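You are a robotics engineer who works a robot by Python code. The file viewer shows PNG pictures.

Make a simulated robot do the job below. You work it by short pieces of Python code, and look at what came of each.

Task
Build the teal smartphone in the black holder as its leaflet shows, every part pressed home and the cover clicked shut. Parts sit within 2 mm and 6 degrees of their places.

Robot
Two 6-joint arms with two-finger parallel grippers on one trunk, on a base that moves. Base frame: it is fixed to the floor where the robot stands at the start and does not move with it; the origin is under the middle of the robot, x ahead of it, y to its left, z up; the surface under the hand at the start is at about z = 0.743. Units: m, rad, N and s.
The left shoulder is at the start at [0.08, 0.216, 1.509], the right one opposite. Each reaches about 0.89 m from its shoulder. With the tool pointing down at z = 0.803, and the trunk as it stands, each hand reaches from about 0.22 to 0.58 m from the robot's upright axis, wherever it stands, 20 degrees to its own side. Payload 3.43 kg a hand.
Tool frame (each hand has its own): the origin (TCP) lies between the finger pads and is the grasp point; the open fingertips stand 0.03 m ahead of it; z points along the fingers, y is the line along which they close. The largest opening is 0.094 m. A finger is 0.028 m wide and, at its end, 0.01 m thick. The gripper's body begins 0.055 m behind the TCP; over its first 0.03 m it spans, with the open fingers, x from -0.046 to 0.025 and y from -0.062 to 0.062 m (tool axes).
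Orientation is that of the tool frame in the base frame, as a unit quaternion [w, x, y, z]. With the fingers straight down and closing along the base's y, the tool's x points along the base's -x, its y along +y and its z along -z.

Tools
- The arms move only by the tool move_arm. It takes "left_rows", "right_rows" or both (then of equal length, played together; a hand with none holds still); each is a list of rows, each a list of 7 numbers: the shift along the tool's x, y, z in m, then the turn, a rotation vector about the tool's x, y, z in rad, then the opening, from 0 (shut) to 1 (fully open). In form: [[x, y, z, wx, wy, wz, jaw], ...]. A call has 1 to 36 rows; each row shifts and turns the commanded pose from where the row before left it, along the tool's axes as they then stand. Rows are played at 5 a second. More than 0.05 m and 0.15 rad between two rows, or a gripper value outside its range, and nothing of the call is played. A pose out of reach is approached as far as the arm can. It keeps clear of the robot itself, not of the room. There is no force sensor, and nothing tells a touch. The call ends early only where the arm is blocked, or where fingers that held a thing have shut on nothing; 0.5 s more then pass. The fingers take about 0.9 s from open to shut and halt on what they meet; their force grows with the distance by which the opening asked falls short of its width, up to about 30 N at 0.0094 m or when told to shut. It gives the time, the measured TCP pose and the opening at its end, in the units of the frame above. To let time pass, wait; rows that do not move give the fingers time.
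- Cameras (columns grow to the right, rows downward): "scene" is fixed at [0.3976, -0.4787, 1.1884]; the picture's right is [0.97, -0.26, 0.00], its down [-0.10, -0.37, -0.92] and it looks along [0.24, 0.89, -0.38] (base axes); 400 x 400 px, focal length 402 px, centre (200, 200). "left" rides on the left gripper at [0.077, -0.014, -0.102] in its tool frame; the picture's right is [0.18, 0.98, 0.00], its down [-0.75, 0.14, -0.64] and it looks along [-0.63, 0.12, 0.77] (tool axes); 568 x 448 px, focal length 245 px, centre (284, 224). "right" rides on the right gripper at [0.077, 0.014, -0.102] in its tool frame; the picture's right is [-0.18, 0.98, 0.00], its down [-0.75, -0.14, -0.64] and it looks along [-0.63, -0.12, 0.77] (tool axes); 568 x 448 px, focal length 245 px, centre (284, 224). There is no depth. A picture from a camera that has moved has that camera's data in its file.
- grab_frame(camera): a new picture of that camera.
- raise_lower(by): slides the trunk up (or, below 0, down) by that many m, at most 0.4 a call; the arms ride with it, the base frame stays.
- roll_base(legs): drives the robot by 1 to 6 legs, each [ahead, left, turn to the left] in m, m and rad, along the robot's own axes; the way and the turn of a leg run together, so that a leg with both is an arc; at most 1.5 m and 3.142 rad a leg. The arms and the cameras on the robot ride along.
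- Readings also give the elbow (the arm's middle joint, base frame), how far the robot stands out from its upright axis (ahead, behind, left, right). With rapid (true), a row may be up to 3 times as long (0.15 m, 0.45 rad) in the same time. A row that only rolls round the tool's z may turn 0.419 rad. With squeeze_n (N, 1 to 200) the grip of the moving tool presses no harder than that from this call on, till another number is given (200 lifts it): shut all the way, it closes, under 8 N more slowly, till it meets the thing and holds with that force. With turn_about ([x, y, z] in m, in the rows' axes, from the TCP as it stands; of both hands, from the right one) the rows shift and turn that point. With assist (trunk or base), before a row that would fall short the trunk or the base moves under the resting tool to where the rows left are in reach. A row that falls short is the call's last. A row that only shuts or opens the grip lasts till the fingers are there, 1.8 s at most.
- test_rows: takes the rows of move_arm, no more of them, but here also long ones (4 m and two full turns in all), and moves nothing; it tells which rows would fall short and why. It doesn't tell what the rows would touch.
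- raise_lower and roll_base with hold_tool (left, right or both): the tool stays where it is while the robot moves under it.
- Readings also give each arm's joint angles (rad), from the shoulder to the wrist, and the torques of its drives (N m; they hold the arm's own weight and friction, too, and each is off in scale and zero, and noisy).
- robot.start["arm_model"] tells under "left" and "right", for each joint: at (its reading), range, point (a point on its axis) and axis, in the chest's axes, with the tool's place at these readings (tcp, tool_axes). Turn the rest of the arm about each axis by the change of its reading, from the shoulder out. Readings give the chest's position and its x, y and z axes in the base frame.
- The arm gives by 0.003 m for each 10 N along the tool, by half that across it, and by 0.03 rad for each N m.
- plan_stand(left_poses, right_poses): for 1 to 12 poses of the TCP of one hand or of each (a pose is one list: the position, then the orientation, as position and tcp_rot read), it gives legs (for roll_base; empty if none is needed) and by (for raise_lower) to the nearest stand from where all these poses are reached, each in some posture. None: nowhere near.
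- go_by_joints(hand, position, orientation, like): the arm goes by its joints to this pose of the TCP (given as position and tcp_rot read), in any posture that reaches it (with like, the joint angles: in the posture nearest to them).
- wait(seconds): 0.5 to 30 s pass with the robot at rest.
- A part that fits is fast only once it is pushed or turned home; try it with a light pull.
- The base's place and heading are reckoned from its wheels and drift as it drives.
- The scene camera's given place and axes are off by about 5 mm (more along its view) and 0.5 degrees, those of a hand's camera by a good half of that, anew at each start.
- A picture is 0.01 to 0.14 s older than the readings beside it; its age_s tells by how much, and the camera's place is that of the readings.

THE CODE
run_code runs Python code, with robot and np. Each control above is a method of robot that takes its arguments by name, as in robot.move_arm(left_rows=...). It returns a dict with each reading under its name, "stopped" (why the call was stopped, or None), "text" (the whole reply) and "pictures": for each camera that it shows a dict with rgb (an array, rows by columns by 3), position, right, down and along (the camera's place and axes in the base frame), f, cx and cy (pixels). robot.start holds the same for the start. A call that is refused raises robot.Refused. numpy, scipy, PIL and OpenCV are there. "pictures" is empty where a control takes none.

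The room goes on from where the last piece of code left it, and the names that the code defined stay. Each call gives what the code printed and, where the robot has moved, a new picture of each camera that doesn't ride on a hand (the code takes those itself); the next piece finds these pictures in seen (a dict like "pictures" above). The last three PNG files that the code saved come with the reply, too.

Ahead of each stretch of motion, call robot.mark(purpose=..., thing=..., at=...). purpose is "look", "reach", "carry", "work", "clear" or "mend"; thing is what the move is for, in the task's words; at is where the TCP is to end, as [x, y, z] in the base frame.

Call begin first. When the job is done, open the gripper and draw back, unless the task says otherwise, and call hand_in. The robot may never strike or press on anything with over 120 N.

Request:
begin()

```text
The code runs in /workdir/runs/start0.
t: 0.0
left_position: [0.4538, 0.4464, 1.0633]
left_tcp_rot: [0.001, 0.0, 1.0, 0.0]
left_opening: 0.0941
left_joint angles: [0.553, 0.281, 0.0, 1.717, 0.0, -1.998, -0.553]
left_joint torques: [-0.07, 12.44, -0.79, 5.85, 0.27, -0.28, -0.07]
left_elbow: [0.1963, 0.2889, 1.1729]
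right_position: [0.5581, 0.0273, 1.0564]
right_tcp_rot: [0.0, 0.0, 1.0, 0.001]
right_opening: 0.0941
right_joint angles: [-0.468, 0.545, 0.0, 1.283, 0.0, -1.827, 0.468]
right_joint torques: [1.04, 18.56, 0.08, 7.03, -0.06, -0.08, 0.1]
right_elbow: [0.2776, -0.1183, 1.2194]
trunk travel left (down, up): [-0.84, 0.0]
robot x, y, heading: [0.0, 0.0011, -0.003]
stands out: [0.61, 0.332, 0.51, 0.309]
chest position: [0.0005, 0.0, 1.509]
chest axes: [[1.0, 0.0, -0.0002], [0.0, 1.0, -0.0001], [0.0002, 0.0001, 1.0]]
at 0 s; pictures: scene
```

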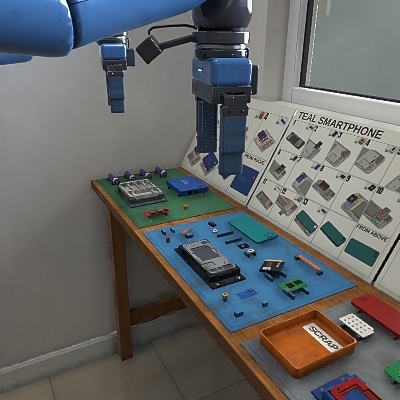

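```python
from PIL import Image
import json
print({k:v for k,v in robot.start.items() if k not in('pictures','text')})
P={}
for c in ['scene','left','right']:
    r=robot.grab_frame(camera=c)
    p=r['pictures'][c]; P[c]=p
    print(c,{k:v for k,v in p.items() if k!='rgb'},p['rgb'].shape)
    im=Image.fromarray(p['rgb']); im=im.resize((im.width*2,im.height*2),Image.LANCZOS) if c!='scene' else im.resize((1200,1200),Image.LANCZOS)
    im.save(f'{c}0.png')
```

```text
{'stopped': None, 't': 0.0, 'left_position': [0.4538, 0.4464, 1.0633], 'left_tcp_rot': [0.001, 0.0, 1.0, 0.0], 'left_opening': 0.0941, 'left_joint angles': [0.553, 0.281, 0.0, 1.717, 0.0, -1.998, -0.553], 'left_joint torques': [-0.07, 12.44, -0.79, 5.85, 0.27, -0.28, -0.07], 'left_elbow': [0.1963, 0.2889, 1.1729], 'right_position': [0.5581, 0.0273, 1.0564], 'right_tcp_rot': [0.0, 0.0, 1.0, 0.001], 'right_opening': 0.0941, 'right_joint angles': [-0.468, 0.545, 0.0, 1.283, 0.0, -1.827, 0.468], 'right_joint torques': [1.04, 18.56, 0.08, 7.03, -0.06, -0.08, 0.1], 'right_elbow': [0.2776, -0.1183, 1.2194], 'trunk travel left (down, up)': [-0.84, 0.0], 'robot x, y, heading': [0.0, 0.0011, -0.003], 'stands out': [0.61, 0.332, 0.51, 0.309], 'chest position': [0.0005, 0.0, 1.509], 'chest axes': [[1.0, 0.0, -0.0002], [0.0, 1.0, -0.0001], [0.0002, 0.0001, 1.0]], 'arm_model': {'left': {'at': [0.55397, 0.2817, 0.0, 1.71688, 0.0, -1.99858, -0.55397], 'range': [[-1.8675, 1.8675], [-1.15192, 2.16421], [0.0, 0.0], [0.03491, 2.56563], [-2.86234, 2.86234], [-2.00713, 2.00713], [-3.00197, 3.00197]], 'point': [[0.0796, 0.2155, 0.1021], [0.0796, 0.2155, 0.0003], [0.1054, 0.2314, -0.1042], [0.1956, 0.2872, -0.3376], [0.2873, 0.3439, -0.3291], [0.4544, 0.4473, -0.2394], [0.4544, 0.4473, -0.3094]], 'axis': [[-0.0002, -0.0001, 1.0], [0.5261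, -0.8504, 0.0], [0.0, 0.0, 0.0], [0.5261, -0.8504, 0.0], [-0.7737, -0.4786, -0.4151], [0.5261, -0.8504, 0.0], [-0.0003, -0.0002, 1.0]], 'slides': [False, False, False, False, False, False, False], 'tcp': [0.4545, 0.4473, -0.4444], 'tool_axes': [[-1.0, -0.0001, -0.0003], [-0.0001, 1.0, 0.0002], [0.0003, 0.0002, -1.0]]}, 'right': {'at': [-0.46827, 0.54454, 0.0, 1.28229, 0.0, -1.82684, 0.46845], 'range': [[-1.8675, 1.8675], [-1.15192, 2.16421], [0.0, 0.0], [0.03491, 2.56563], [-2.86234, 2.86234], [-2.00713, 2.00713], [-3.00197, 3.00197]], 'point': [[0.0796, -0.2158, 0.1021], [0.0796, -0.2158, 0.0002], [0.1299, -0.1904, -0.0928], [0.2755, -0.1167, -0.2906], [0.3716, -0.0682, -0.3006], [0.558, 0.0261, -0.2459], [0.558, 0.0261, -0.3159]], 'axis': [[0.0002, 0.0001, -1.0], [0.4513, -0.8924, 0.0], [0.0, 0.0, 0.0], [0.4513, -0.8924, 0.0], [0.8632, 0.4365, 0.2535], [0.4513, -0.8924, 0.0], [0.0002, 0.0001, -1.0]], 'slides': [False, False, False, False, False, False, False], 'tcp': [0.558, 0.0261, -0.4509], 'tool_axes': [[-1.0, 0.0003, -0.0002], [0.0003, 1.0, 0.0001], [0.0002, 0.0001, -1.0]]}}}
scene {'position': array([ 0.3976, -0.4787,  1.1884]), 'right': array([ 0.9655, -0.2605,  0.    ]), 'down': array([-0.0994, -0.3682, -0.9244]), 'along': array([ 0.2408,  0.8925, -0.3814]), 'f': 401.9, 'cx': 200.0, 'cy': 200.0, 'age_s': 0.083} (400, 400, 3)
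left {'position': array([0.3783, 0.4323, 1.1656]), 'right': array([-1.851e-01,  9.827e-01, -8.000e-04]), 'down': array([0.752 , 0.1422, 0.6436]), 'along': array([ 0.6326,  0.1185, -0.7653]), 'f': 244.9, 'cx': 284.0, 'cy': 224.0, 'age_s': 0.053} (448, 568, 3)
right {'position': array([0.4812, 0.0407, 1.1595]), 'right': array([1.853e-01, 9.827e-01, 5.000e-04]), 'down': array([ 0.7533, -0.1423,  0.6421]), 'along': array([ 0.6311, -0.1187, -0.7666]), 'f': 244.9, 'cx': 284.0, 'cy': 224.0, 'age_s': 0.023} (448, 568, 3)
at 0 s; pictures: scene0.png, left0.png, right0.png
```

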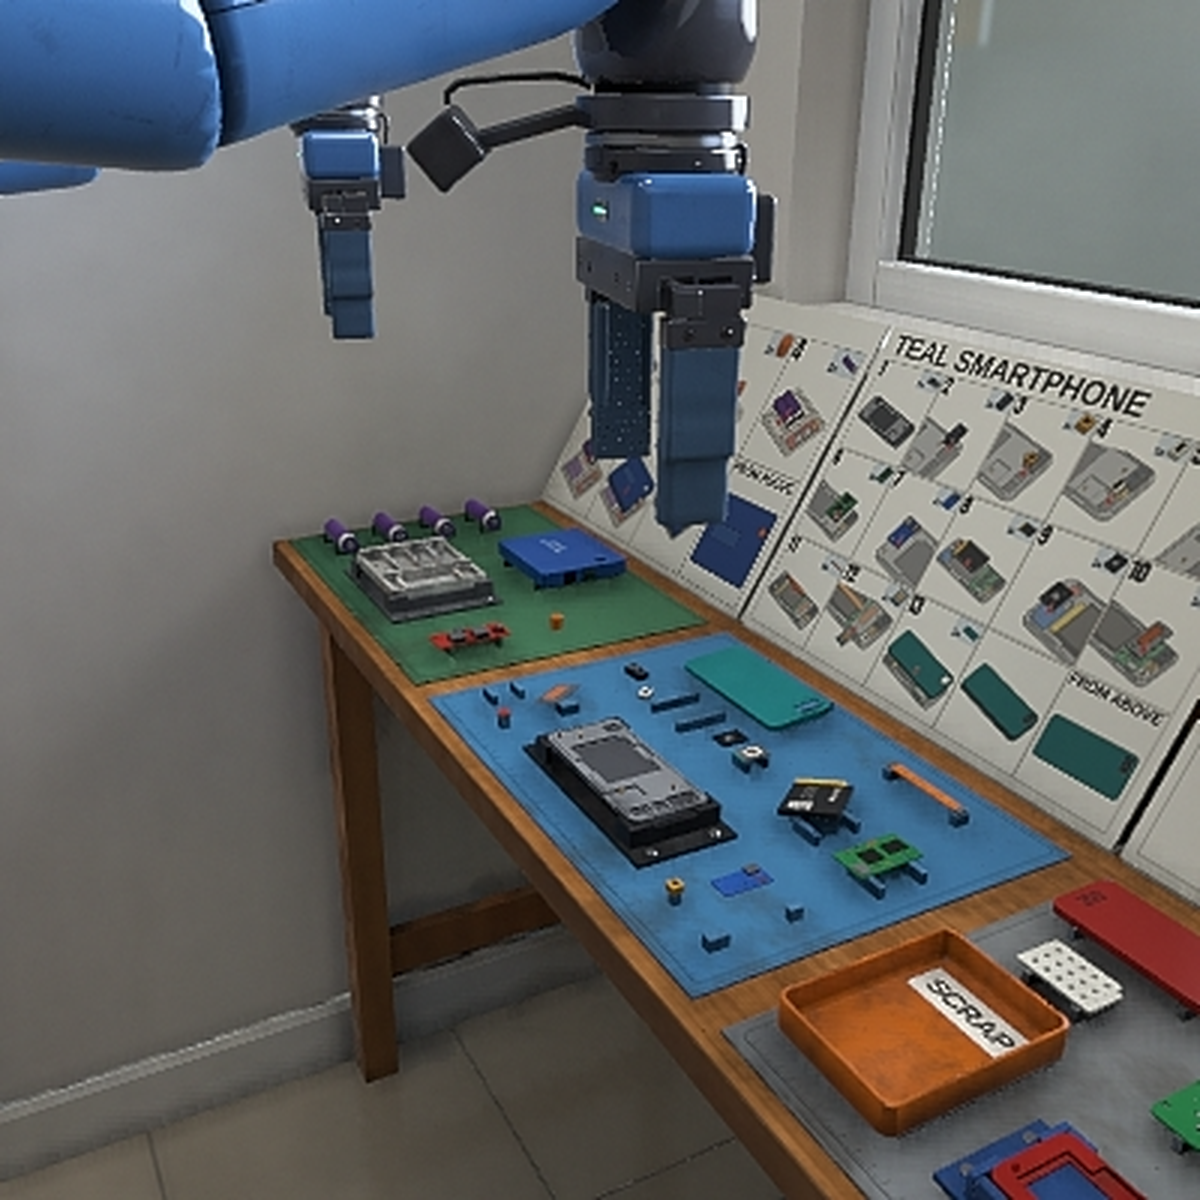

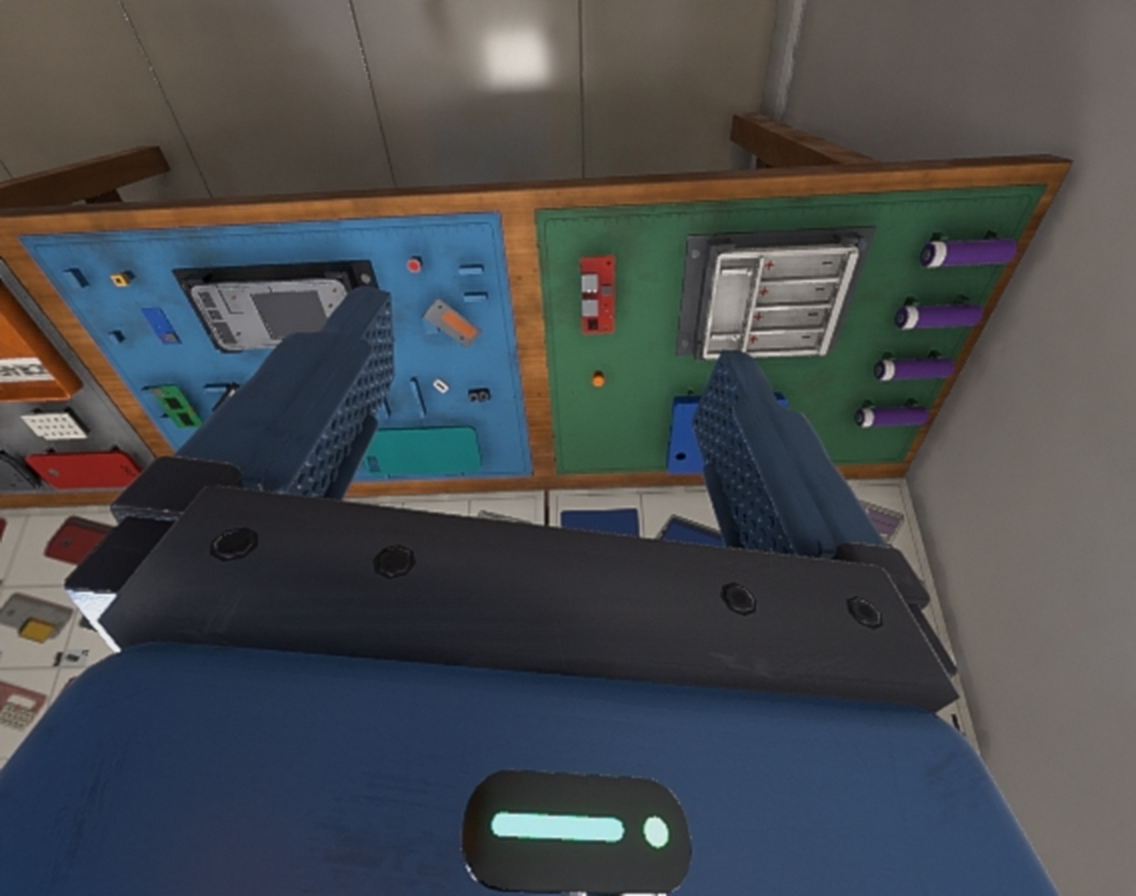

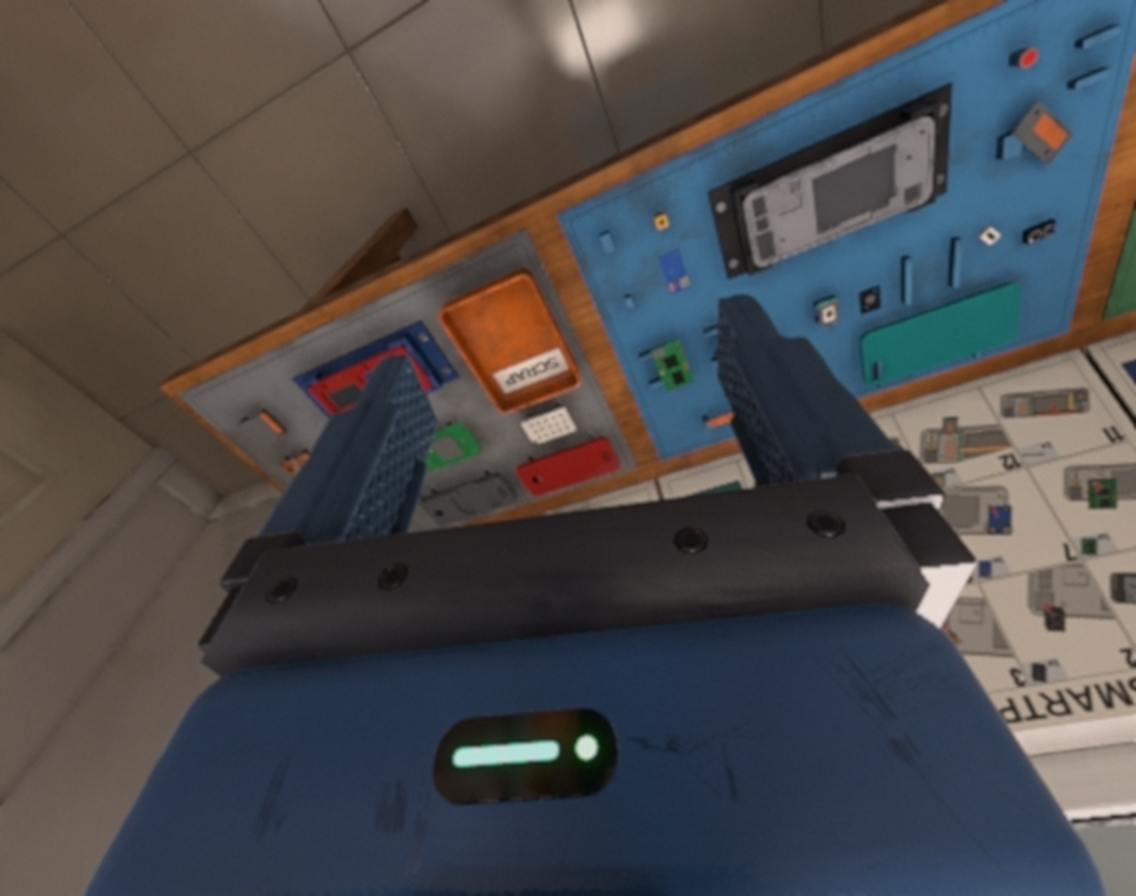

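```python
import cv2
from scipy.spatial.transform import Rotation as Rot
from PIL import ImageDraw
def proj(p,X):
    X=np.asarray(X,float); d=X-p['position']
    z=d@p['along']
    return np.stack([p['cx']+p['f']*(d@p['right'])/z, p['cy']+p['f']*(d@p['down'])/z],-1)
def ray(p,u,v):
    d=p['along']+p['right']*(u-p['cx'])/p['f']+p['down']*(v-p['cy'])/p['f']
    return d/np.linalg.norm(d)
def hit(p,u,v,z):
    d=ray(p,u,v); return p['position']+d*(z-p['position'][2])/d[2]
def ortho(p,x0,x1,y0,y1,z,res=0.0005,grid=0.05):
    # image: up = +x , left = +y
    xs=np.arange(x1,x0,-res); ys=np.arange(y1,y0,-res)
    X,Y=np.meshgrid(xs,ys,indexing='ij')
    pts=np.stack([X,Y,np.full_like(X,z)],-1)
    uv=proj(p,pts).astype(np.float32)
    beh=((pts-p['position'])@p['along'])<=0
    uv[beh]=-100
    im=cv2.remap(p['rgb'],uv[...,0]-0.5,uv[...,1]-0.5,cv2.INTER_CUBIC)
    im=Image.fromarray(im); d=ImageDraw.Draw(im)
    if grid:
        for x in np.arange(np.ceil(x0/grid)*grid,x1,grid):
            r=(x1-x)/res; d.line([(0,r),(12,r)],fill=(255,255,0)); d.text((14,r-5),f'{x:.3f}',fill=(255,255,0))
            for y in np.arange(np.ceil(y0/grid)*grid,y1,grid):
                c=(y1-y)/res; d.line([(c-2,r),(c+2,r)],fill=(255,255,0)); d.line([(c,r-2),(c,r+2)],fill=(255,255,0))
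        for y in np.arange(np.ceil(y0/grid)*grid,y1,grid):
            c=(y1-y)/res; d.line([(c,0),(c,12)],fill=(255,255,0)); d.text((c-14,14),f'{y:.3f}',fill=(255,255,0))
    return im
for c in P: ortho(P[c],0.3,0.95,-0.4,0.6,0.743,0.001).save(f'o_{c}.png')
```

```text
at 0 s; pictures: o_scene.png, o_left.png, o_right.png
```

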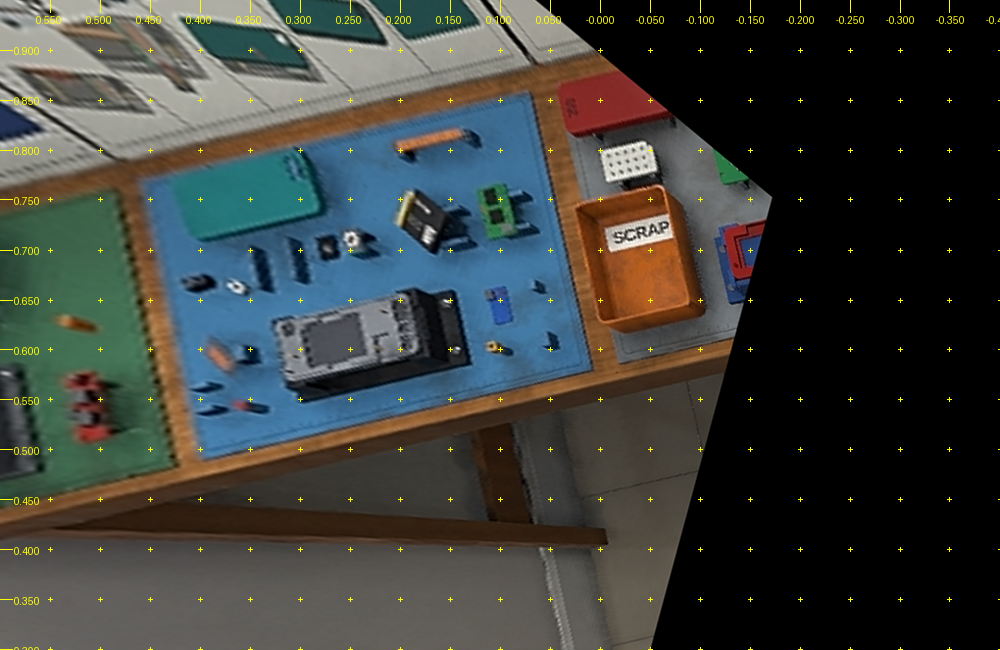

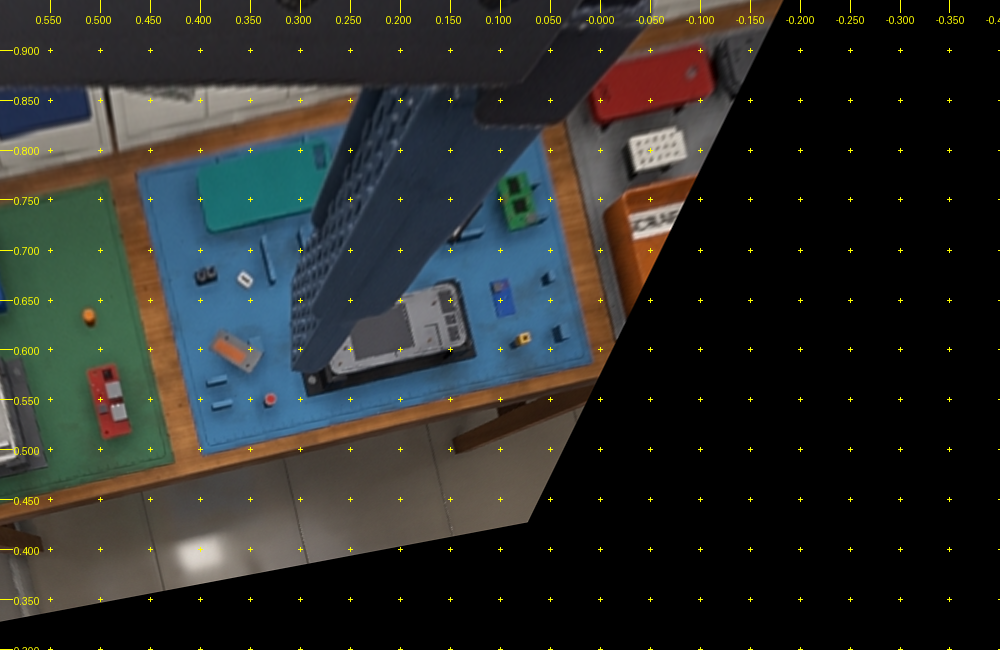

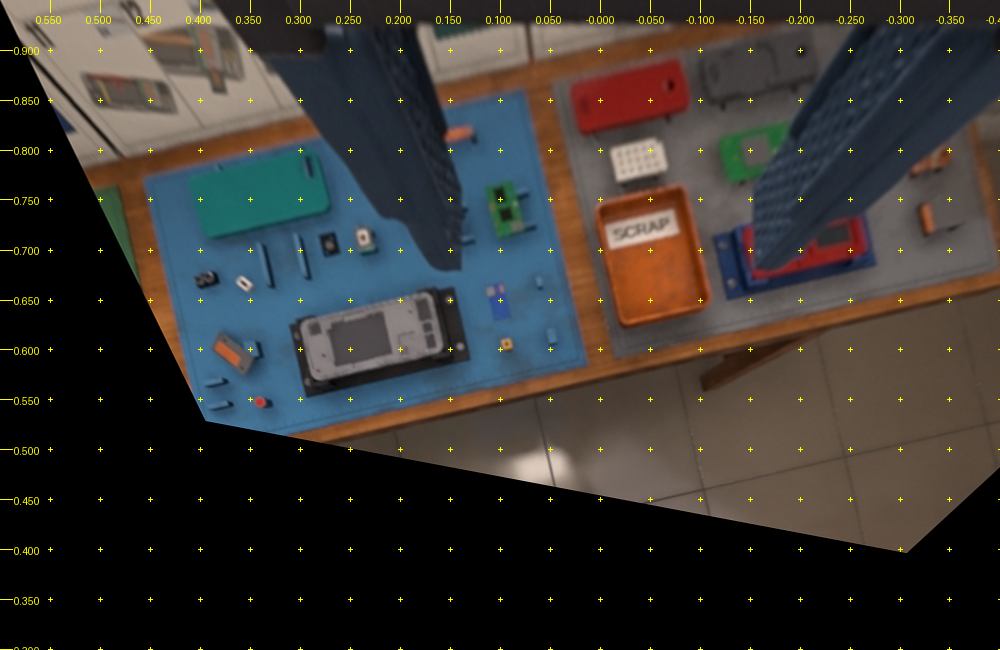

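```python
def crop(p,u0,v0,u1,v1,s,name=None,tick=10,rot=False):
    im=Image.fromarray(p['rgb'][v0:v1,u0:u1]).resize(((u1-u0)*s,(v1-v0)*s),Image.BICUBIC)
    if rot: im=im.rotate(180)
    elif tick:
        d=ImageDraw.Draw(im)
        for u in range((u0//tick+1)*tick,u1,tick):
            d.line([((u-u0)*s,0),((u-u0)*s,6)],fill=(255,255,0)); d.text(((u-u0)*s-8,7),str(u),fill=(255,255,0))
        for v in range((v0//tick+1)*tick,v1,tick):
            d.line([(0,(v-v0)*s),(6,(v-v0)*s)],fill=(255,255,0)); d.text((8,(v-v0)*s-5),str(v),fill=(255,255,0))
    if name: im.save(name)
    return im
crop(P['scene'],240,100,400,295,6,'a.png')
crop(P['scene'],135,205,365,340,6,'b.png')
crop(P['right'],400,150,568,380,5,'c.png')
import time
```

```text
at 0 s; pictures: a.png, b.png, c.png
```

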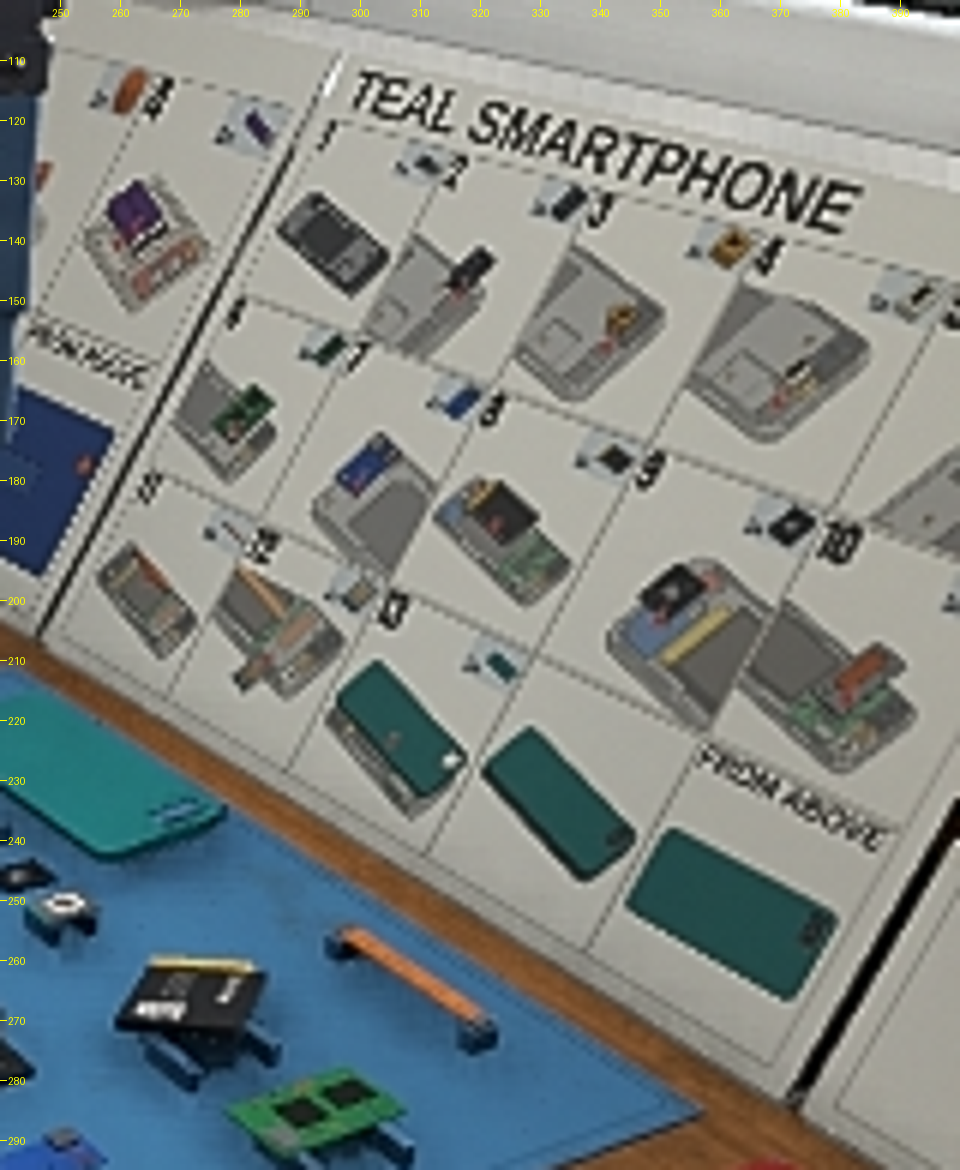

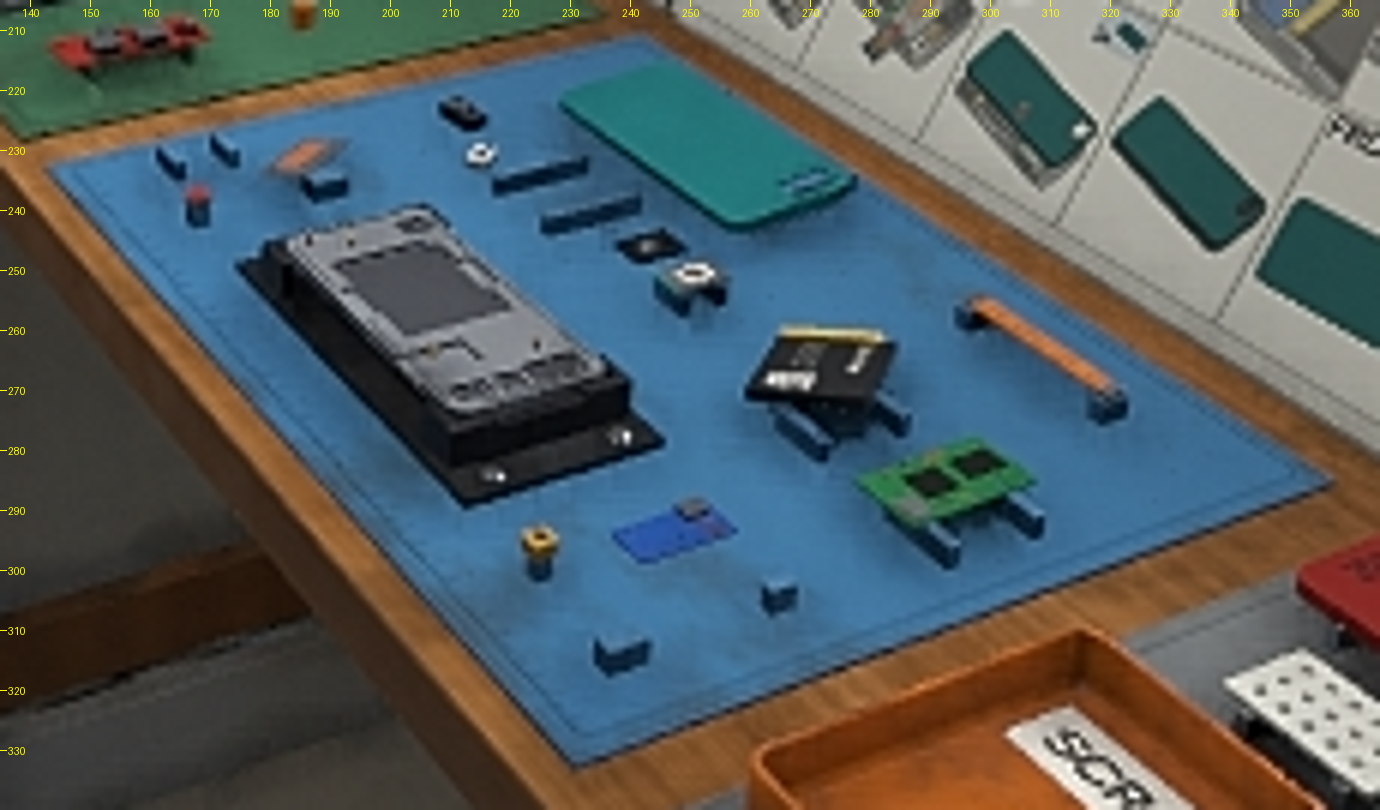

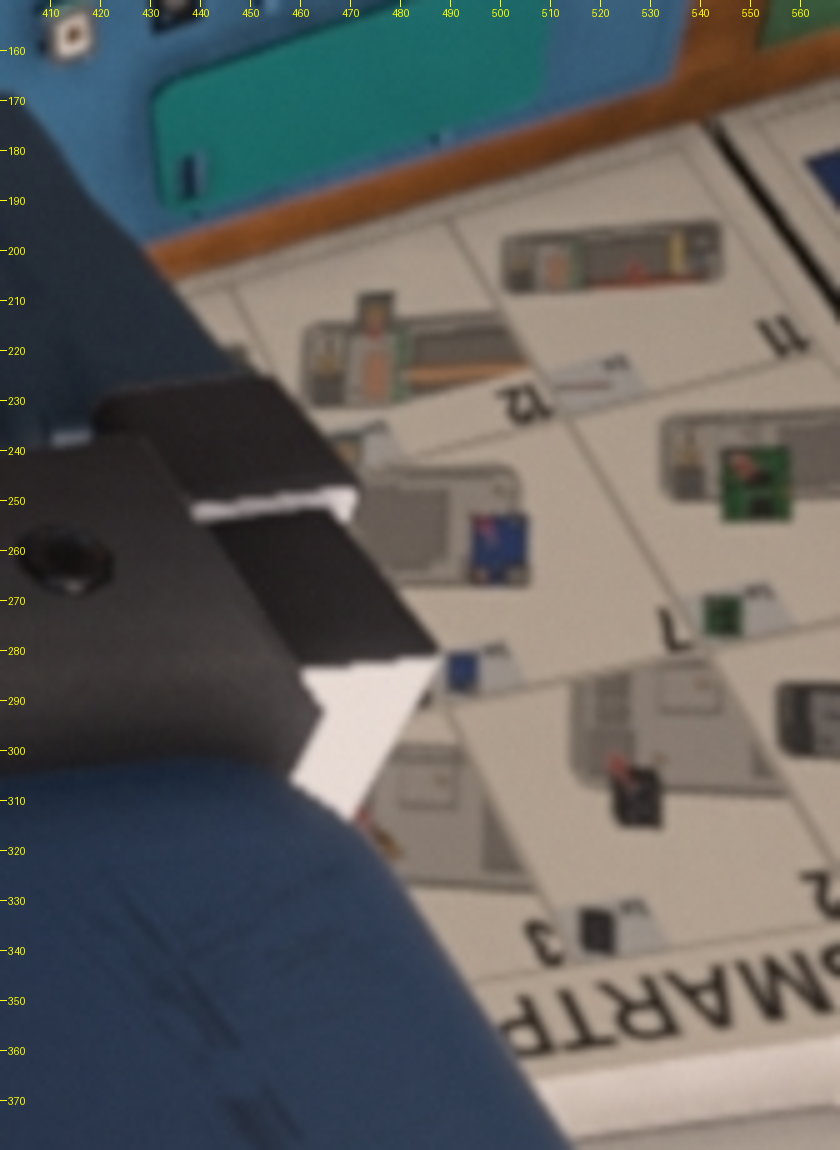

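```python
ps=P['scene']
BL=hit(ps,246.5,206,0.742); BR=hit(ps,372,285,0.742)
print(BL,BR,np.degrees(np.arctan2(-(BL-BR)[0],(BL-BR)[1])),np.linalg.norm(BL-BR))
for uv in [(143,233),(230.5,333.3),(357,285.3),(241,210.5)]: print(hit(ps,*uv,0.743))
TH=np.radians(12.3)
RT=Rot.from_euler('z',TH).as_matrix()
toT=lambda p: RT.T@np.asarray(p,float)
toB=lambda p: RT@np.asarray(p,float)
d=toT(ray(ps,297,109)); o=toT(ps['position']); 
TL=o+d*(toT(BL)[1]-o[1])/d[1]
print(toT(BL),toT(BR),TL)
AM=robot.start['arm_model']
def fk(hand,q):
    m=AM[hand]; R=np.eye(3); t=np.zeros(3); pts=[]
    for i in range(7):
        a=np.array(m['axis'][i]); p=np.array(m['point'][i])
        pts.append(R@p+t)
        if np.linalg.norm(a)<.5: continue
        Ri=Rot.from_rotvec(a/np.linalg.norm(a)*(q[i]-m['at'][i])).as_matrix()
        t=t+R@(p-Ri@p); R=R@Ri
    return R@np.array(m['tcp'])+t, R@np.array(m['tool_axes']).T, pts
from scipy.optimize import least_squares
def ik(hand,pos,R,q0,chest,caxes):
    Rc=np.array(caxes).T; pl=Rc.T@(np.array(pos)-np.array(chest)); Rl=Rc.T@R
    idx=[0,1,3,4,5,6]
    def f(x):
        q=np.zeros(7); q[idx]=x; p,Rr,_=fk(hand,q)
        return np.r_[p-pl,0.3*Rot.from_matrix(Rl.T@Rr).as_rotvec()]
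    s=least_squares(f,np.array(q0)[idx]); q=np.zeros(7); q[idx]=s.x
    rg=np.array(AM[hand]['range']); marg=np.minimum(q-rg[:,0],rg[:,1]-q)[idx].min()
    return q,np.linalg.norm(s.fun),marg
def q2R(q): return Rot.from_quat([q[1],q[2],q[3],q[0]]).as_matrix()
def R2q(R): x=Rot.from_matrix(R).as_quat(); return [x[3],x[0],x[1],x[2]]
DOWN=np.diag([-1.,1,-1])
print([m for m in dir(robot) if not m.startswith('_')])
r=robot.test_rows(left_rows=[[0,0,0.05,0,0,0,1]]); print(r)
```

```text
[0.79410126 0.48917266 0.742     ] [0.88738854 0.0653789  0.742     ] 12.414208058959167 0.43393971335113635
[0.49081399 0.39710855 0.743     ]
[0.57958145 0.00723157 0.743     ]
[0.8578627  0.07079695 0.743     ]
[0.76738285 0.46174556 0.743     ]
[0.88008176 0.30877629 0.742     ] [ 0.88094673 -0.12516256  0.742     ] [1.03063798 0.30877629 0.99991758]
['Refused', 'start']
{'stopped': None, 'text': 'every row is in reach', 'every row is in reach': '', 'pictures': {}}
at 0 s; pictures: scene
```

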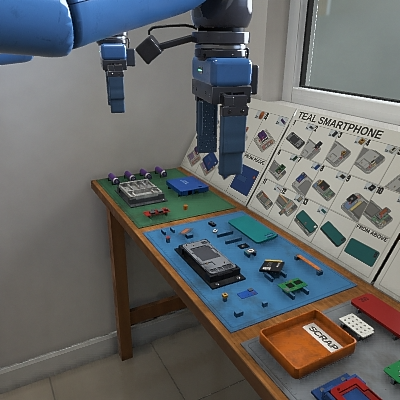

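```python
TH=np.radians(12.7); RT=Rot.from_euler('z',TH).as_matrix()
def Rtool(yaw=0,pitch=0,roll=0):
    # yaw (deg) about the vertical from table X; pitch>0 swings fingers forward (away from camera side)
    return RT@Rot.from_euler('z',np.radians(yaw)).as_matrix()@Rot.from_euler('y',-np.radians(pitch)).as_matrix()@Rot.from_euler('x',np.radians(roll)).as_matrix()@DOWN
def pose(pT,**k): return [*map(float,toB(pT)),*map(float,R2q(Rtool(**k)))]
L=[pose([0.81,-0.035,0.778]),pose([0.80,0.16,0.78]),pose([0.60,0.21,0.775]),pose([0.735,-0.075,0.78]),pose([0.61,-0.04,0.78]),pose([0.64,0.085,0.88]),pose([0.60,0.21,0.87])]
r=robot.plan_stand(left_poses=L); print(r['text'])
for bx,by,d in [(0.22,-0.05,0.15),(0.25,-0.05,0.11),(0.25,-0.03,0.12),(0.27,-0.05,0.1)]:
    ch=toB([bx,by,1.509-d]); out=[]
    for l in L:
        q,e,m=ik('left',l[:3],q2R(l[3:]),AM['left']['at'],ch,RT.T); out.append((round(e,3),round(q[3],2),round(q[5],2)))
    print(bx,by,d,out)
```

```text
legs: [[0.3, 0.075, 0.0]]
by: -0.1
0.22 -0.05 0.15 [(np.float64(0.0), np.float64(0.69), np.float64(-1.34)), (np.float64(0.0), np.float64(1.06), np.float64(-1.49)), (np.float64(0.0), np.float64(1.78), np.float64(-1.64)), (np.float64(0.0), np.float64(1.08), np.float64(-1.5)), (np.float64(0.0), np.float64(1.6), np.float64(-1.64)), (np.float64(0.0), np.float64(1.95), np.float64(-1.96)), (np.float64(0.0), np.float64(2.06), np.float64(-1.94))]
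0.25 -0.05 0.11 [(np.float64(0.0), np.float64(0.67), np.float64(-1.26)), (np.float64(0.0), np.float64(1.04), np.float64(-1.41)), (np.float64(0.0), np.float64(1.72), np.float64(-1.51)), (np.float64(0.0), np.float64(1.04), np.float64(-1.4)), (np.float64(0.0), np.float64(1.54), np.float64(-1.53)), (np.float64(0.0), np.float64(1.93), np.float64(-1.84)), (np.float64(0.0), np.float64(2.03), np.float64(-1.8))]
0.25 -0.03 0.12 [(np.float64(0.0), np.float64(0.67), np.float64(-1.27)), (np.float64(0.0), np.float64(1.09), np.float64(-1.44)), (np.float64(0.0), np.float64(1.76), np.float64(-1.54)), (np.float64(0.0), np.float64(1.03), np.float64(-1.42)), (np.float64(0.0), np.float64(1.54), np.float64(-1.55)), (np.float64(0.0), np.float64(1.94), np.float64(-1.88)), (np.float64(0.0), np.float64(2.06), np.float64(-1.84))]
0.27 -0.05 0.1 [(np.float64(0.0), np.float64(0.77), np.float64(-1.28)), (np.float64(0.0), np.float64(1.1), np.float64(-1.4)), (np.float64(0.0), np.float64(1.73), np.float64(-1.47)), (np.float64(0.0), np.float64(1.08), np.float64(-1.4)), (np.float64(0.0), np.float64(1.55), np.float64(-1.5)), (np.float64(0.0), np.float64(1.96), np.float64(-1.81)), (np.float64(0.0), np.float64(2.04), np.float64(-1.76))]
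at 0 s; pictures: scene
```

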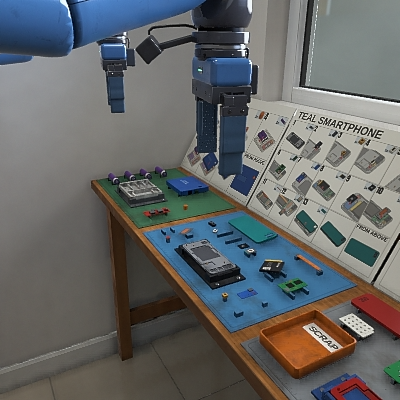

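```python
g=toB([0.26,-0.04,0]); print(g)
# a leg with turn is an arc: find the body-frame way that ends at g
th=TH+0.003
V=np.array([[np.sin(th),-(1-np.cos(th))],[1-np.cos(th),np.sin(th)]])/th
w=np.linalg.solve(V,g[:2]-[0,0.001]); print(w)
robot.mark(purpose='reach',thing='teal smartphone parts on the blue mat',at=list(map(float,toB([0.26+0.454,-0.04+0.446,0.943]))))
r=robot.roll_base(legs=[[float(w[0]),float(w[1]),float(th)]]); print(r['text'])
PL=[robot.grab_frame(camera='left')['pictures']['left']]
PR=[robot.grab_frame(camera='right')['pictures']['right']]
r=robot.raise_lower(by=-0.12); print(r['text'])
PL.append(robot.grab_frame(camera='left')['pictures']['left'])
rr=robot.grab_frame(camera='right'); print(rr['text'], [k for k in rr])
PR.append(rr['pictures']['right'])
def show(p,name,s=2,rot=True):
    im=Image.fromarray(p['rgb']); im=im.resize((int(im.width*s),int(im.height*s)),Image.BICUBIC)
    (im.rotate(180) if rot else im).save(name)
show(PL[-1],'a.png'); show(PR[-1],'b.png')
```

```text
[0.26243283 0.01813863 0.        ]
[ 0.26325329 -0.01241217]
t: 3.3
left_position: [0.5987, 0.5555, 1.0636]
left_tcp_rot: [0.0, -0.115, 0.993, 0.0]
left_opening: 0.0941
left_joint angles: [0.553, 0.283, 0.0, 1.716, 0.0, -1.998, -0.553]
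left_joint torques: [-0.13, 12.03, -0.78, 6.01, 0.32, -0.22, -0.09]
left_elbow: [0.3834, 0.3394, 1.1699]
right_position: [0.7951, 0.1691, 1.0579]
right_tcp_rot: [0.0, -0.115, 0.993, 0.0]
right_opening: 0.0941
right_joint angles: [-0.468, 0.545, 0.0, 1.279, 0.0, -1.826, 0.468]
right_joint torques: [1.06, 18.07, 0.07, 7.27, -0.11, -0.01, 0.1]
right_elbow: [0.5549, -0.0335, 1.2188]
trunk travel left (down, up): [-0.84, 0.0]
robot x, y, heading: [0.2578, 0.0116, 0.231]
stands out: [0.609, 0.41, 0.51, 0.331]
chest position: [0.256, 0.0167, 1.5085]
chest axes: [[0.9736, 0.2281, 0.0009], [-0.2281, 0.9736, -0.0002], [-0.001, 0.0, 1.0]]
t: 5.3
left_position: [0.6006, 0.5565, 0.9438]
left_tcp_rot: [0.0, -0.115, 0.993, 0.0]
left_opening: 0.0941
left_joint angles: [0.555, 0.283, 0.0, 1.717, 0.0, -2.0, -0.555]
left_joint torques: [0.44, 12.26, -0.82, 5.54, 0.31, -0.19, -0.14]
left_elbow: [0.3832, 0.3414, 1.0502]
right_position: [0.7972, 0.1688, 0.9379]
right_tcp_rot: [0.0, -0.115, 0.993, 0.0]
right_opening: 0.0941
right_joint angles: [-0.468, 0.546, 0.0, 1.281, 0.0, -1.827, 0.468]
right_joint torques: [1.04, 18.07, 0.12, 6.81, -0.06, 0.01, 0.09]
right_elbow: [0.5527, -0.035, 1.0994]
trunk travel left (down, up): [-0.72, 0.12]
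robot x, y, heading: [0.258, 0.0117, 0.231]
stands out: [0.61, 0.41, 0.51, 0.331]
chest position: [0.2587, 0.0168, 1.3879]
chest axes: [[0.9737, 0.228, -0.0001], [-0.228, 0.9737, -0.0001], [0.0001, 0.0001, 1.0]]
taken ['stopped', 'text', 'taken', 'pictures']
at 5 s; pictures: scene, a.png, b.png
```

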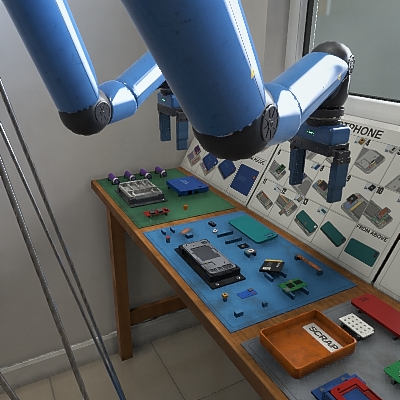

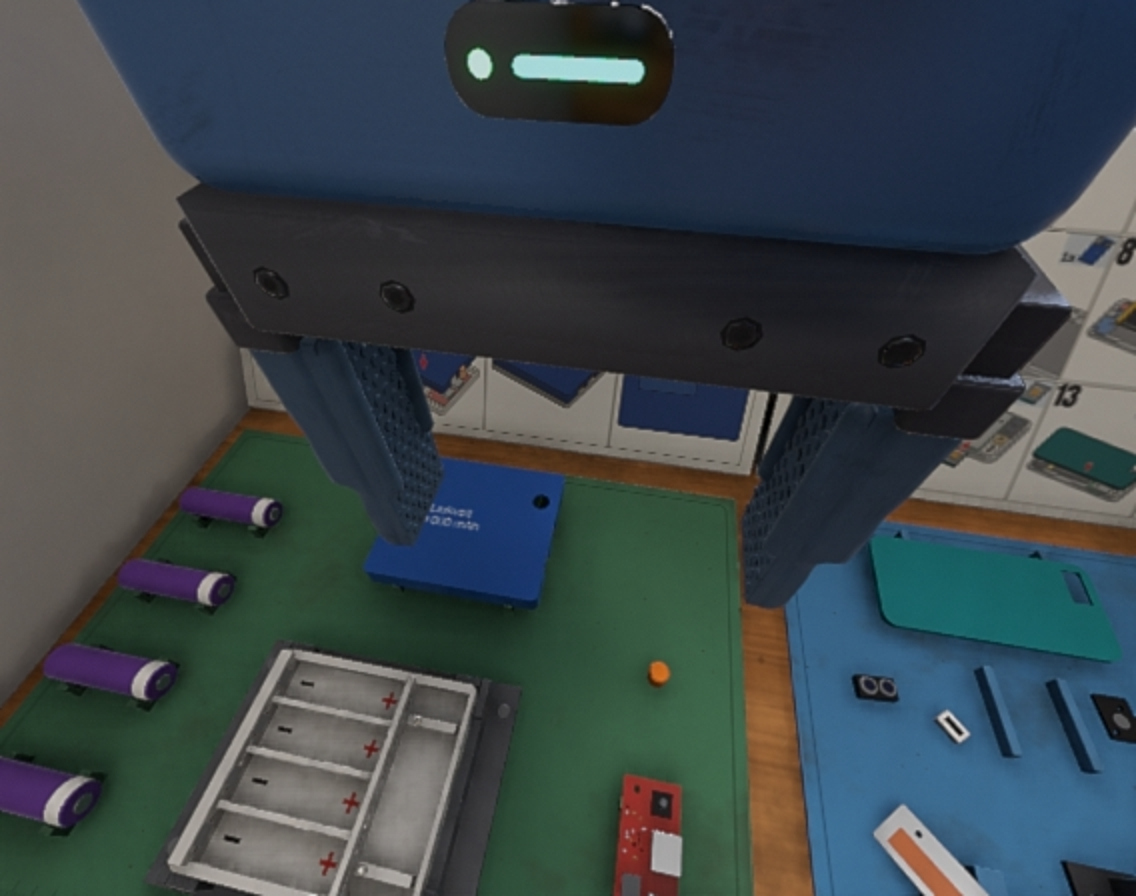

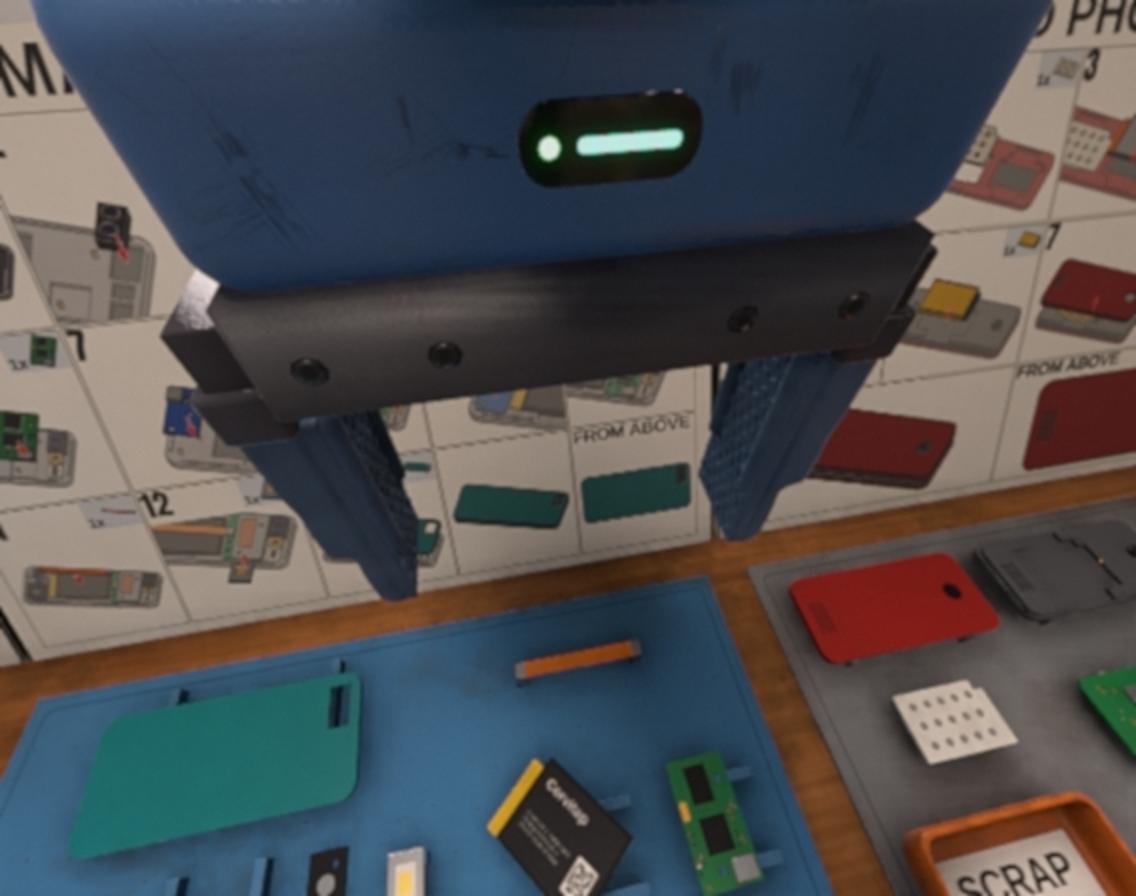

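```python
from scipy.spatial.transform import Slerp
last=r
CMD={h:dict(p=np.array(r[h+'_position']),R=q2R(r[h+'_tcp_rot']),j=1.0) for h in('left','right')}
def path_rows(hand,wps,v=0.04,w=0.13,ease=True,start=None):
    # wps: list of (posT, R, jaw[, v]) ; returns rows and the end state
    c=start or CMD[hand]; p,R,j=c['p'].copy(),c['R'].copy(),c['j']; rows=[]
    for wp in wps:
        p1=toB(wp[0]) if wp[0] is not None else p; R1=wp[1] if wp[1] is not None else R; j1=wp[2] if wp[2] is not None else j
        vv=wp[3] if len(wp)>3 else v
        rv=Rot.from_matrix(R.T@R1).as_rotvec()
        n=max(1,int(np.ceil(max(np.linalg.norm(p1-p)/vv,np.linalg.norm(rv)/w)-1e-9)))
        p0,R0,j0=p,R,j
        for k in range(1,n+1):
            s=k/n; pn=p0+(p1-p0)*s; Rn=R0@Rot.from_rotvec(rv*s).as_matrix()
            rows.append([*map(float,R.T@(pn-p)),*map(float,Rot.from_matrix(R.T@Rn).as_rotvec()),float(np.clip(j0+(j1-j0)*s,0,1))])
            p,R=pn,Rn
        j=j1
    return rows,dict(p=p,R=R,j=j)
CAMP=np.array([0.077,-0.014,-0.102])
_R=q2R(robot.start['left_tcp_rot']); CAMR=_R.T@np.stack([P['left']['right'],P['left']['down'],P['left']['along']],1)
print(CAMR)
def simcam(pT,R):
    M=R@CAMR
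    return dict(position=toB(pT)+R@CAMP,right=M[:,0],down=M[:,1],along=M[:,2],f=244.9,cx=284,cy=224)
LS=np.array([0.504,0,0.864]); LN=np.array([-0.864,0,0.504]); L0=toT((BL+BR)/2); print(L0)
Rread=Rtool(pitch=45)@Rot.from_euler('z',np.radians(10.6)).as_matrix()
for s in (0.17,0.06):
    cam=L0+LS*s+LN*0.195; tcp=cam-toT(Rread@CAMP); c=simcam(tcp,Rread)
    print('tcp',tcp,'tip clearance',(tcp+toT(Rread[:,2])*0.03-L0)@LN, toT(c['right']))
    for ss in (0.27,0.18,0.09,0.0): print(ss,proj(c,[toB(L0+LS*ss+[0,y,0]) for y in (0.207,0,-0.207)]).round().tolist())
    print(ik('left',toB(tcp),Rread,AM['left']['at'],r['chest position'],r['chest axes']))
print(toT(CMD['left']['p']),toT(CMD['right']['p']))
```

```text
[[ 1.85101230e-01 -7.53285695e-01 -6.31068136e-01]
 [ 9.82700000e-01  1.42200000e-01  1.18500000e-01]
 [ 4.29798770e-04 -6.42094714e-01  7.66563668e-01]]
[0.88113372 0.08565753 0.742     ]
tcp [0.92579773 0.08525437 0.97037423] tip clearance 0.047491240959820796 [-5.25911321e-04  9.99980189e-01 -1.13373857e-03]
0.27 [[515.0, 233.0], [284.0, 232.0], [52.0, 232.0]]
0.18 [[564.0, 124.0], [284.0, 124.0], [3.0, 123.0]]
0.09 [[640.0, -43.0], [284.0, -43.0], [-72.0, -44.0]]
0.0 [[771.0, -333.0], [285.0, -334.0], [-203.0, -335.0]]
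(array([-0.20782993,  0.29985324,  0.        ,  1.58353353, -0.15674348,
       -1.11314071,  0.02666156]), np.float64(8.897608153221177e-10), np.float64(0.8939892941438567))
tcp [0.87035773 0.08525437 0.87533423] tip clearance 0.047491240959820734 [-5.25911321e-04  9.99980189e-01 -1.13373857e-03]
0.27 [[474.0, 323.0], [284.0, 323.0], [93.0, 322.0]]
0.18 [[507.0, 252.0], [284.0, 251.0], [61.0, 251.0]]
0.09 [[552.0, 152.0], [284.0, 152.0], [16.0, 151.0]]
0.0 [[620.0, 2.0], [284.0, 1.0], [-52.0, 1.0]]
(array([-0.23517918,  0.12616312,  0.        ,  1.51992244, -0.20693536,
       -0.88448639,  0.10899088]), np.float64(2.1125095156718586e-09), np.float64(1.0457075622334375))
[0.70825046 0.41084534 0.9438    ] [ 0.81480618 -0.01059116  0.9379    ]
at 5 s; pictures: none, as the robot has not moved
```

```python
LOG=[]; SH=[]
def go(wps=None,right=None,v=0.04,w=0.13,quiet=False,**kw):
    global last
    a={};ends={}
    if wps: a['left_rows'],ends['left']=path_rows('left',wps,v,w)
    if right: a['right_rows'],ends['right']=path_rows('right',right,v,w)
    n=max(len(x) for x in a.values())
    for k in a: a[k]+=[[0,0,0,0,0,0,a[k][-1][6]]]*(n-len(a[k]))
    r=robot.move_arm(**a,**kw); last=r
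    for h in ends:
        CMD[h]=ends[h]
        e=toT(np.array(r[h+'_position'])-CMD[h]['p'])*1000
        er=toT(Rot.from_matrix(q2R(r[h+'_tcp_rot'])@CMD[h]['R'].T).as_rotvec())
        if not quiet: print(h,'t',r['t'],'n',n,'T',toT(r[h+'_position']).round(4),'err mm',e.round(1),'deg',np.degrees(er).round(2),'open',r[h+'_opening'],'STOP:' if r['stopped'] else '',r['stopped'] or '')
    LOG.append((r,{h:dict(CMD[h]) for h in CMD}))
    return r
def snap(name=None,s=2):
    p=robot.grab_frame(camera='left')['pictures']['left']
    p['cmd']=dict(CMD['left']); p['read']={k:v for k,v in last.items() if k not in('pictures','text')}
    SH.append(p); print('shot',len(SH)-1)
    if name: show(p,name,s)
    return p
def readpose(s,y,d=0.19):
    cam=L0+LS*s+LN*d; cam[1]=y; return cam-toT(Rread@CAMP)
def mark(purpose,thing,pT): robot.mark(purpose=purpose,thing=thing,at=[float(x) for x in toB(pT)])
t=readpose(0.155,0.185)
mark('look','leaflet',t)
r=go([(t,Rread,0.3)],right=[([0.80,-0.37,0.95],None,1.0,0.045)]); print(r['text'],list(r['pictures']))
p=snap('a.png')
```

```text
left t 7.5 n 8 T [0.9204 0.1827 0.9536] err mm [-2.2 -1.9 -1.3] deg [-0.08 -0.    0.1 ] open 0.0285  
right t 7.5 n 8 T [ 0.7996 -0.368   0.9504] err mm [-0.4  2.   0.4] deg [0. 0. 0.] open 0.0941  
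t: 7.5
left_position: [0.8577, 0.3806, 0.9536]
left_tcp_rot: [0.375, -0.018, 0.924, 0.077]
left_opening: 0.0285
left_joint angles: [0.01, 0.251, 0.0, 1.6, 0.014, -1.068, -0.202]
left_joint torques: [-0.41, 12.67, -0.82, 7.07, 0.35, 0.58, -0.1]
left_elbow: [0.409, 0.2755, 1.0458]
right_position: [0.8609, -0.1832, 0.9504]
right_tcp_rot: [0.0, -0.115, 0.993, 0.0]
right_opening: 0.0941
right_joint angles: [0.25, 0.377, 0.0, 1.595, 0.002, -1.972, -0.25]
right_joint torques: [0.79, 15.23, 0.04, 7.08, -0.15, -0.04, 0.13]
right_elbow: [0.5537, -0.1811, 1.0636]
left joints allow a turn about the tool's z of: [2.793, -3.142]
right joints allow a turn about the tool's z of: [3.142, -2.618]
trunk travel left (down, up): [-0.72, 0.12]
robot x, y, heading: [0.258, 0.0116, 0.231]
stands out: [0.7, 0.41, 0.33, 0.394]
chest position: [0.2575, 0.0177, 1.3881]
chest axes: [[0.9736, 0.2281, -0.0001], [-0.2281, 0.9736, -0.0007], [-0.0001, 0.0007, 1.0]] []
shot 0
at 8 s; pictures: scene, a.png
```

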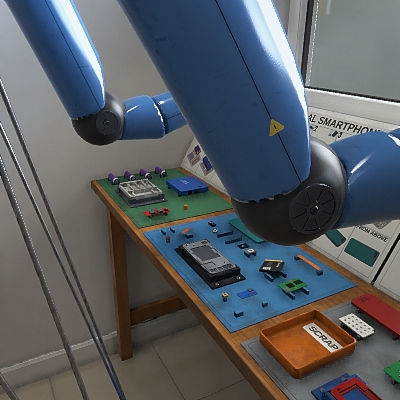

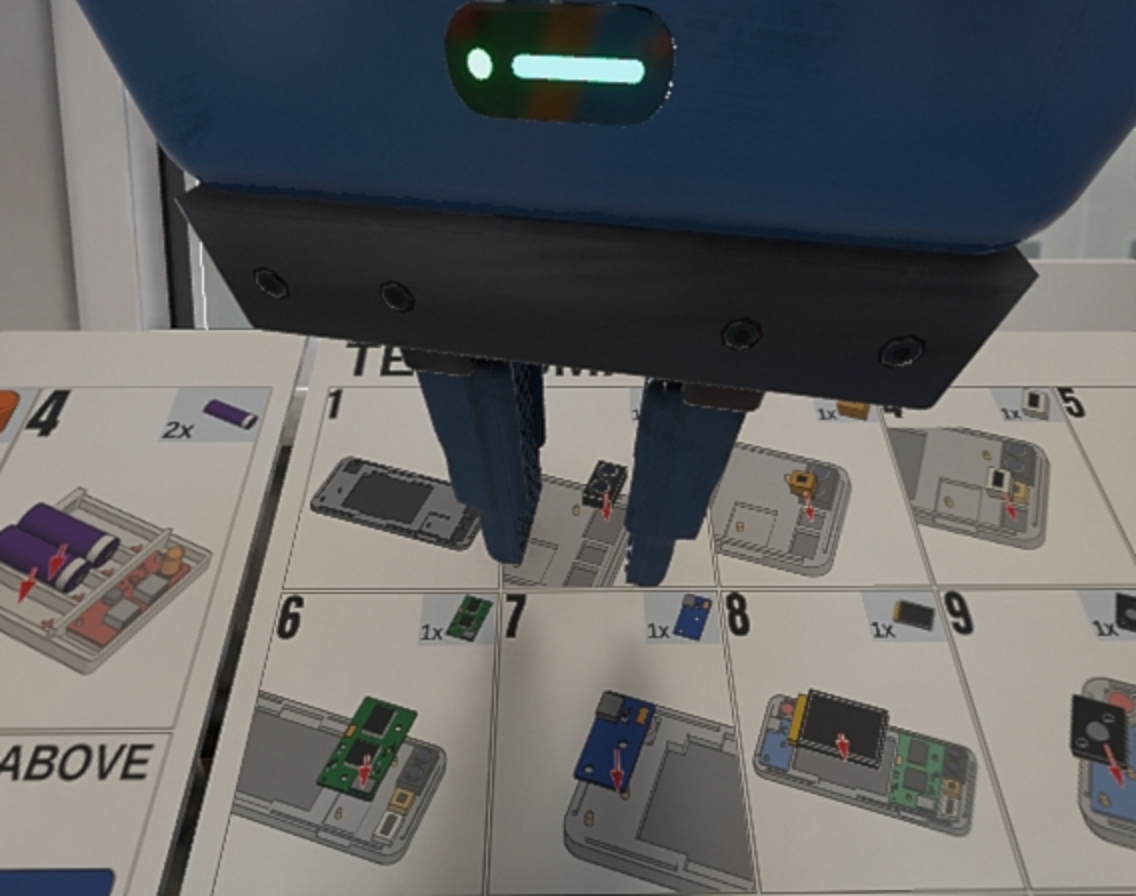

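```python
t=readpose(0.185,0.0,0.185)
mark('look','leaflet',t)
r=go([(t,Rread,0.3)]); p=snap('a.png')
t=readpose(0.035,0.175,0.18)
mark('look','leaflet',t)
r=go([(t,Rread,0.3)]); p=snap('b.png')
```

```text
left t 9.0 n 5 T [ 0.9402 -0.0025  0.9784] err mm [-1.8 -2.   0.1] deg [0.11 0.06 0.3 ] open 0.0285  
shot 1
left t 10.7 n 6 T [0.8696 0.1753 0.8451] err mm [-1.1  0.7 -1.1] deg [-0.14  0.02 -0.05] open 0.0285  
shot 2
at 11 s; pictures: scene, a.png, b.png
```

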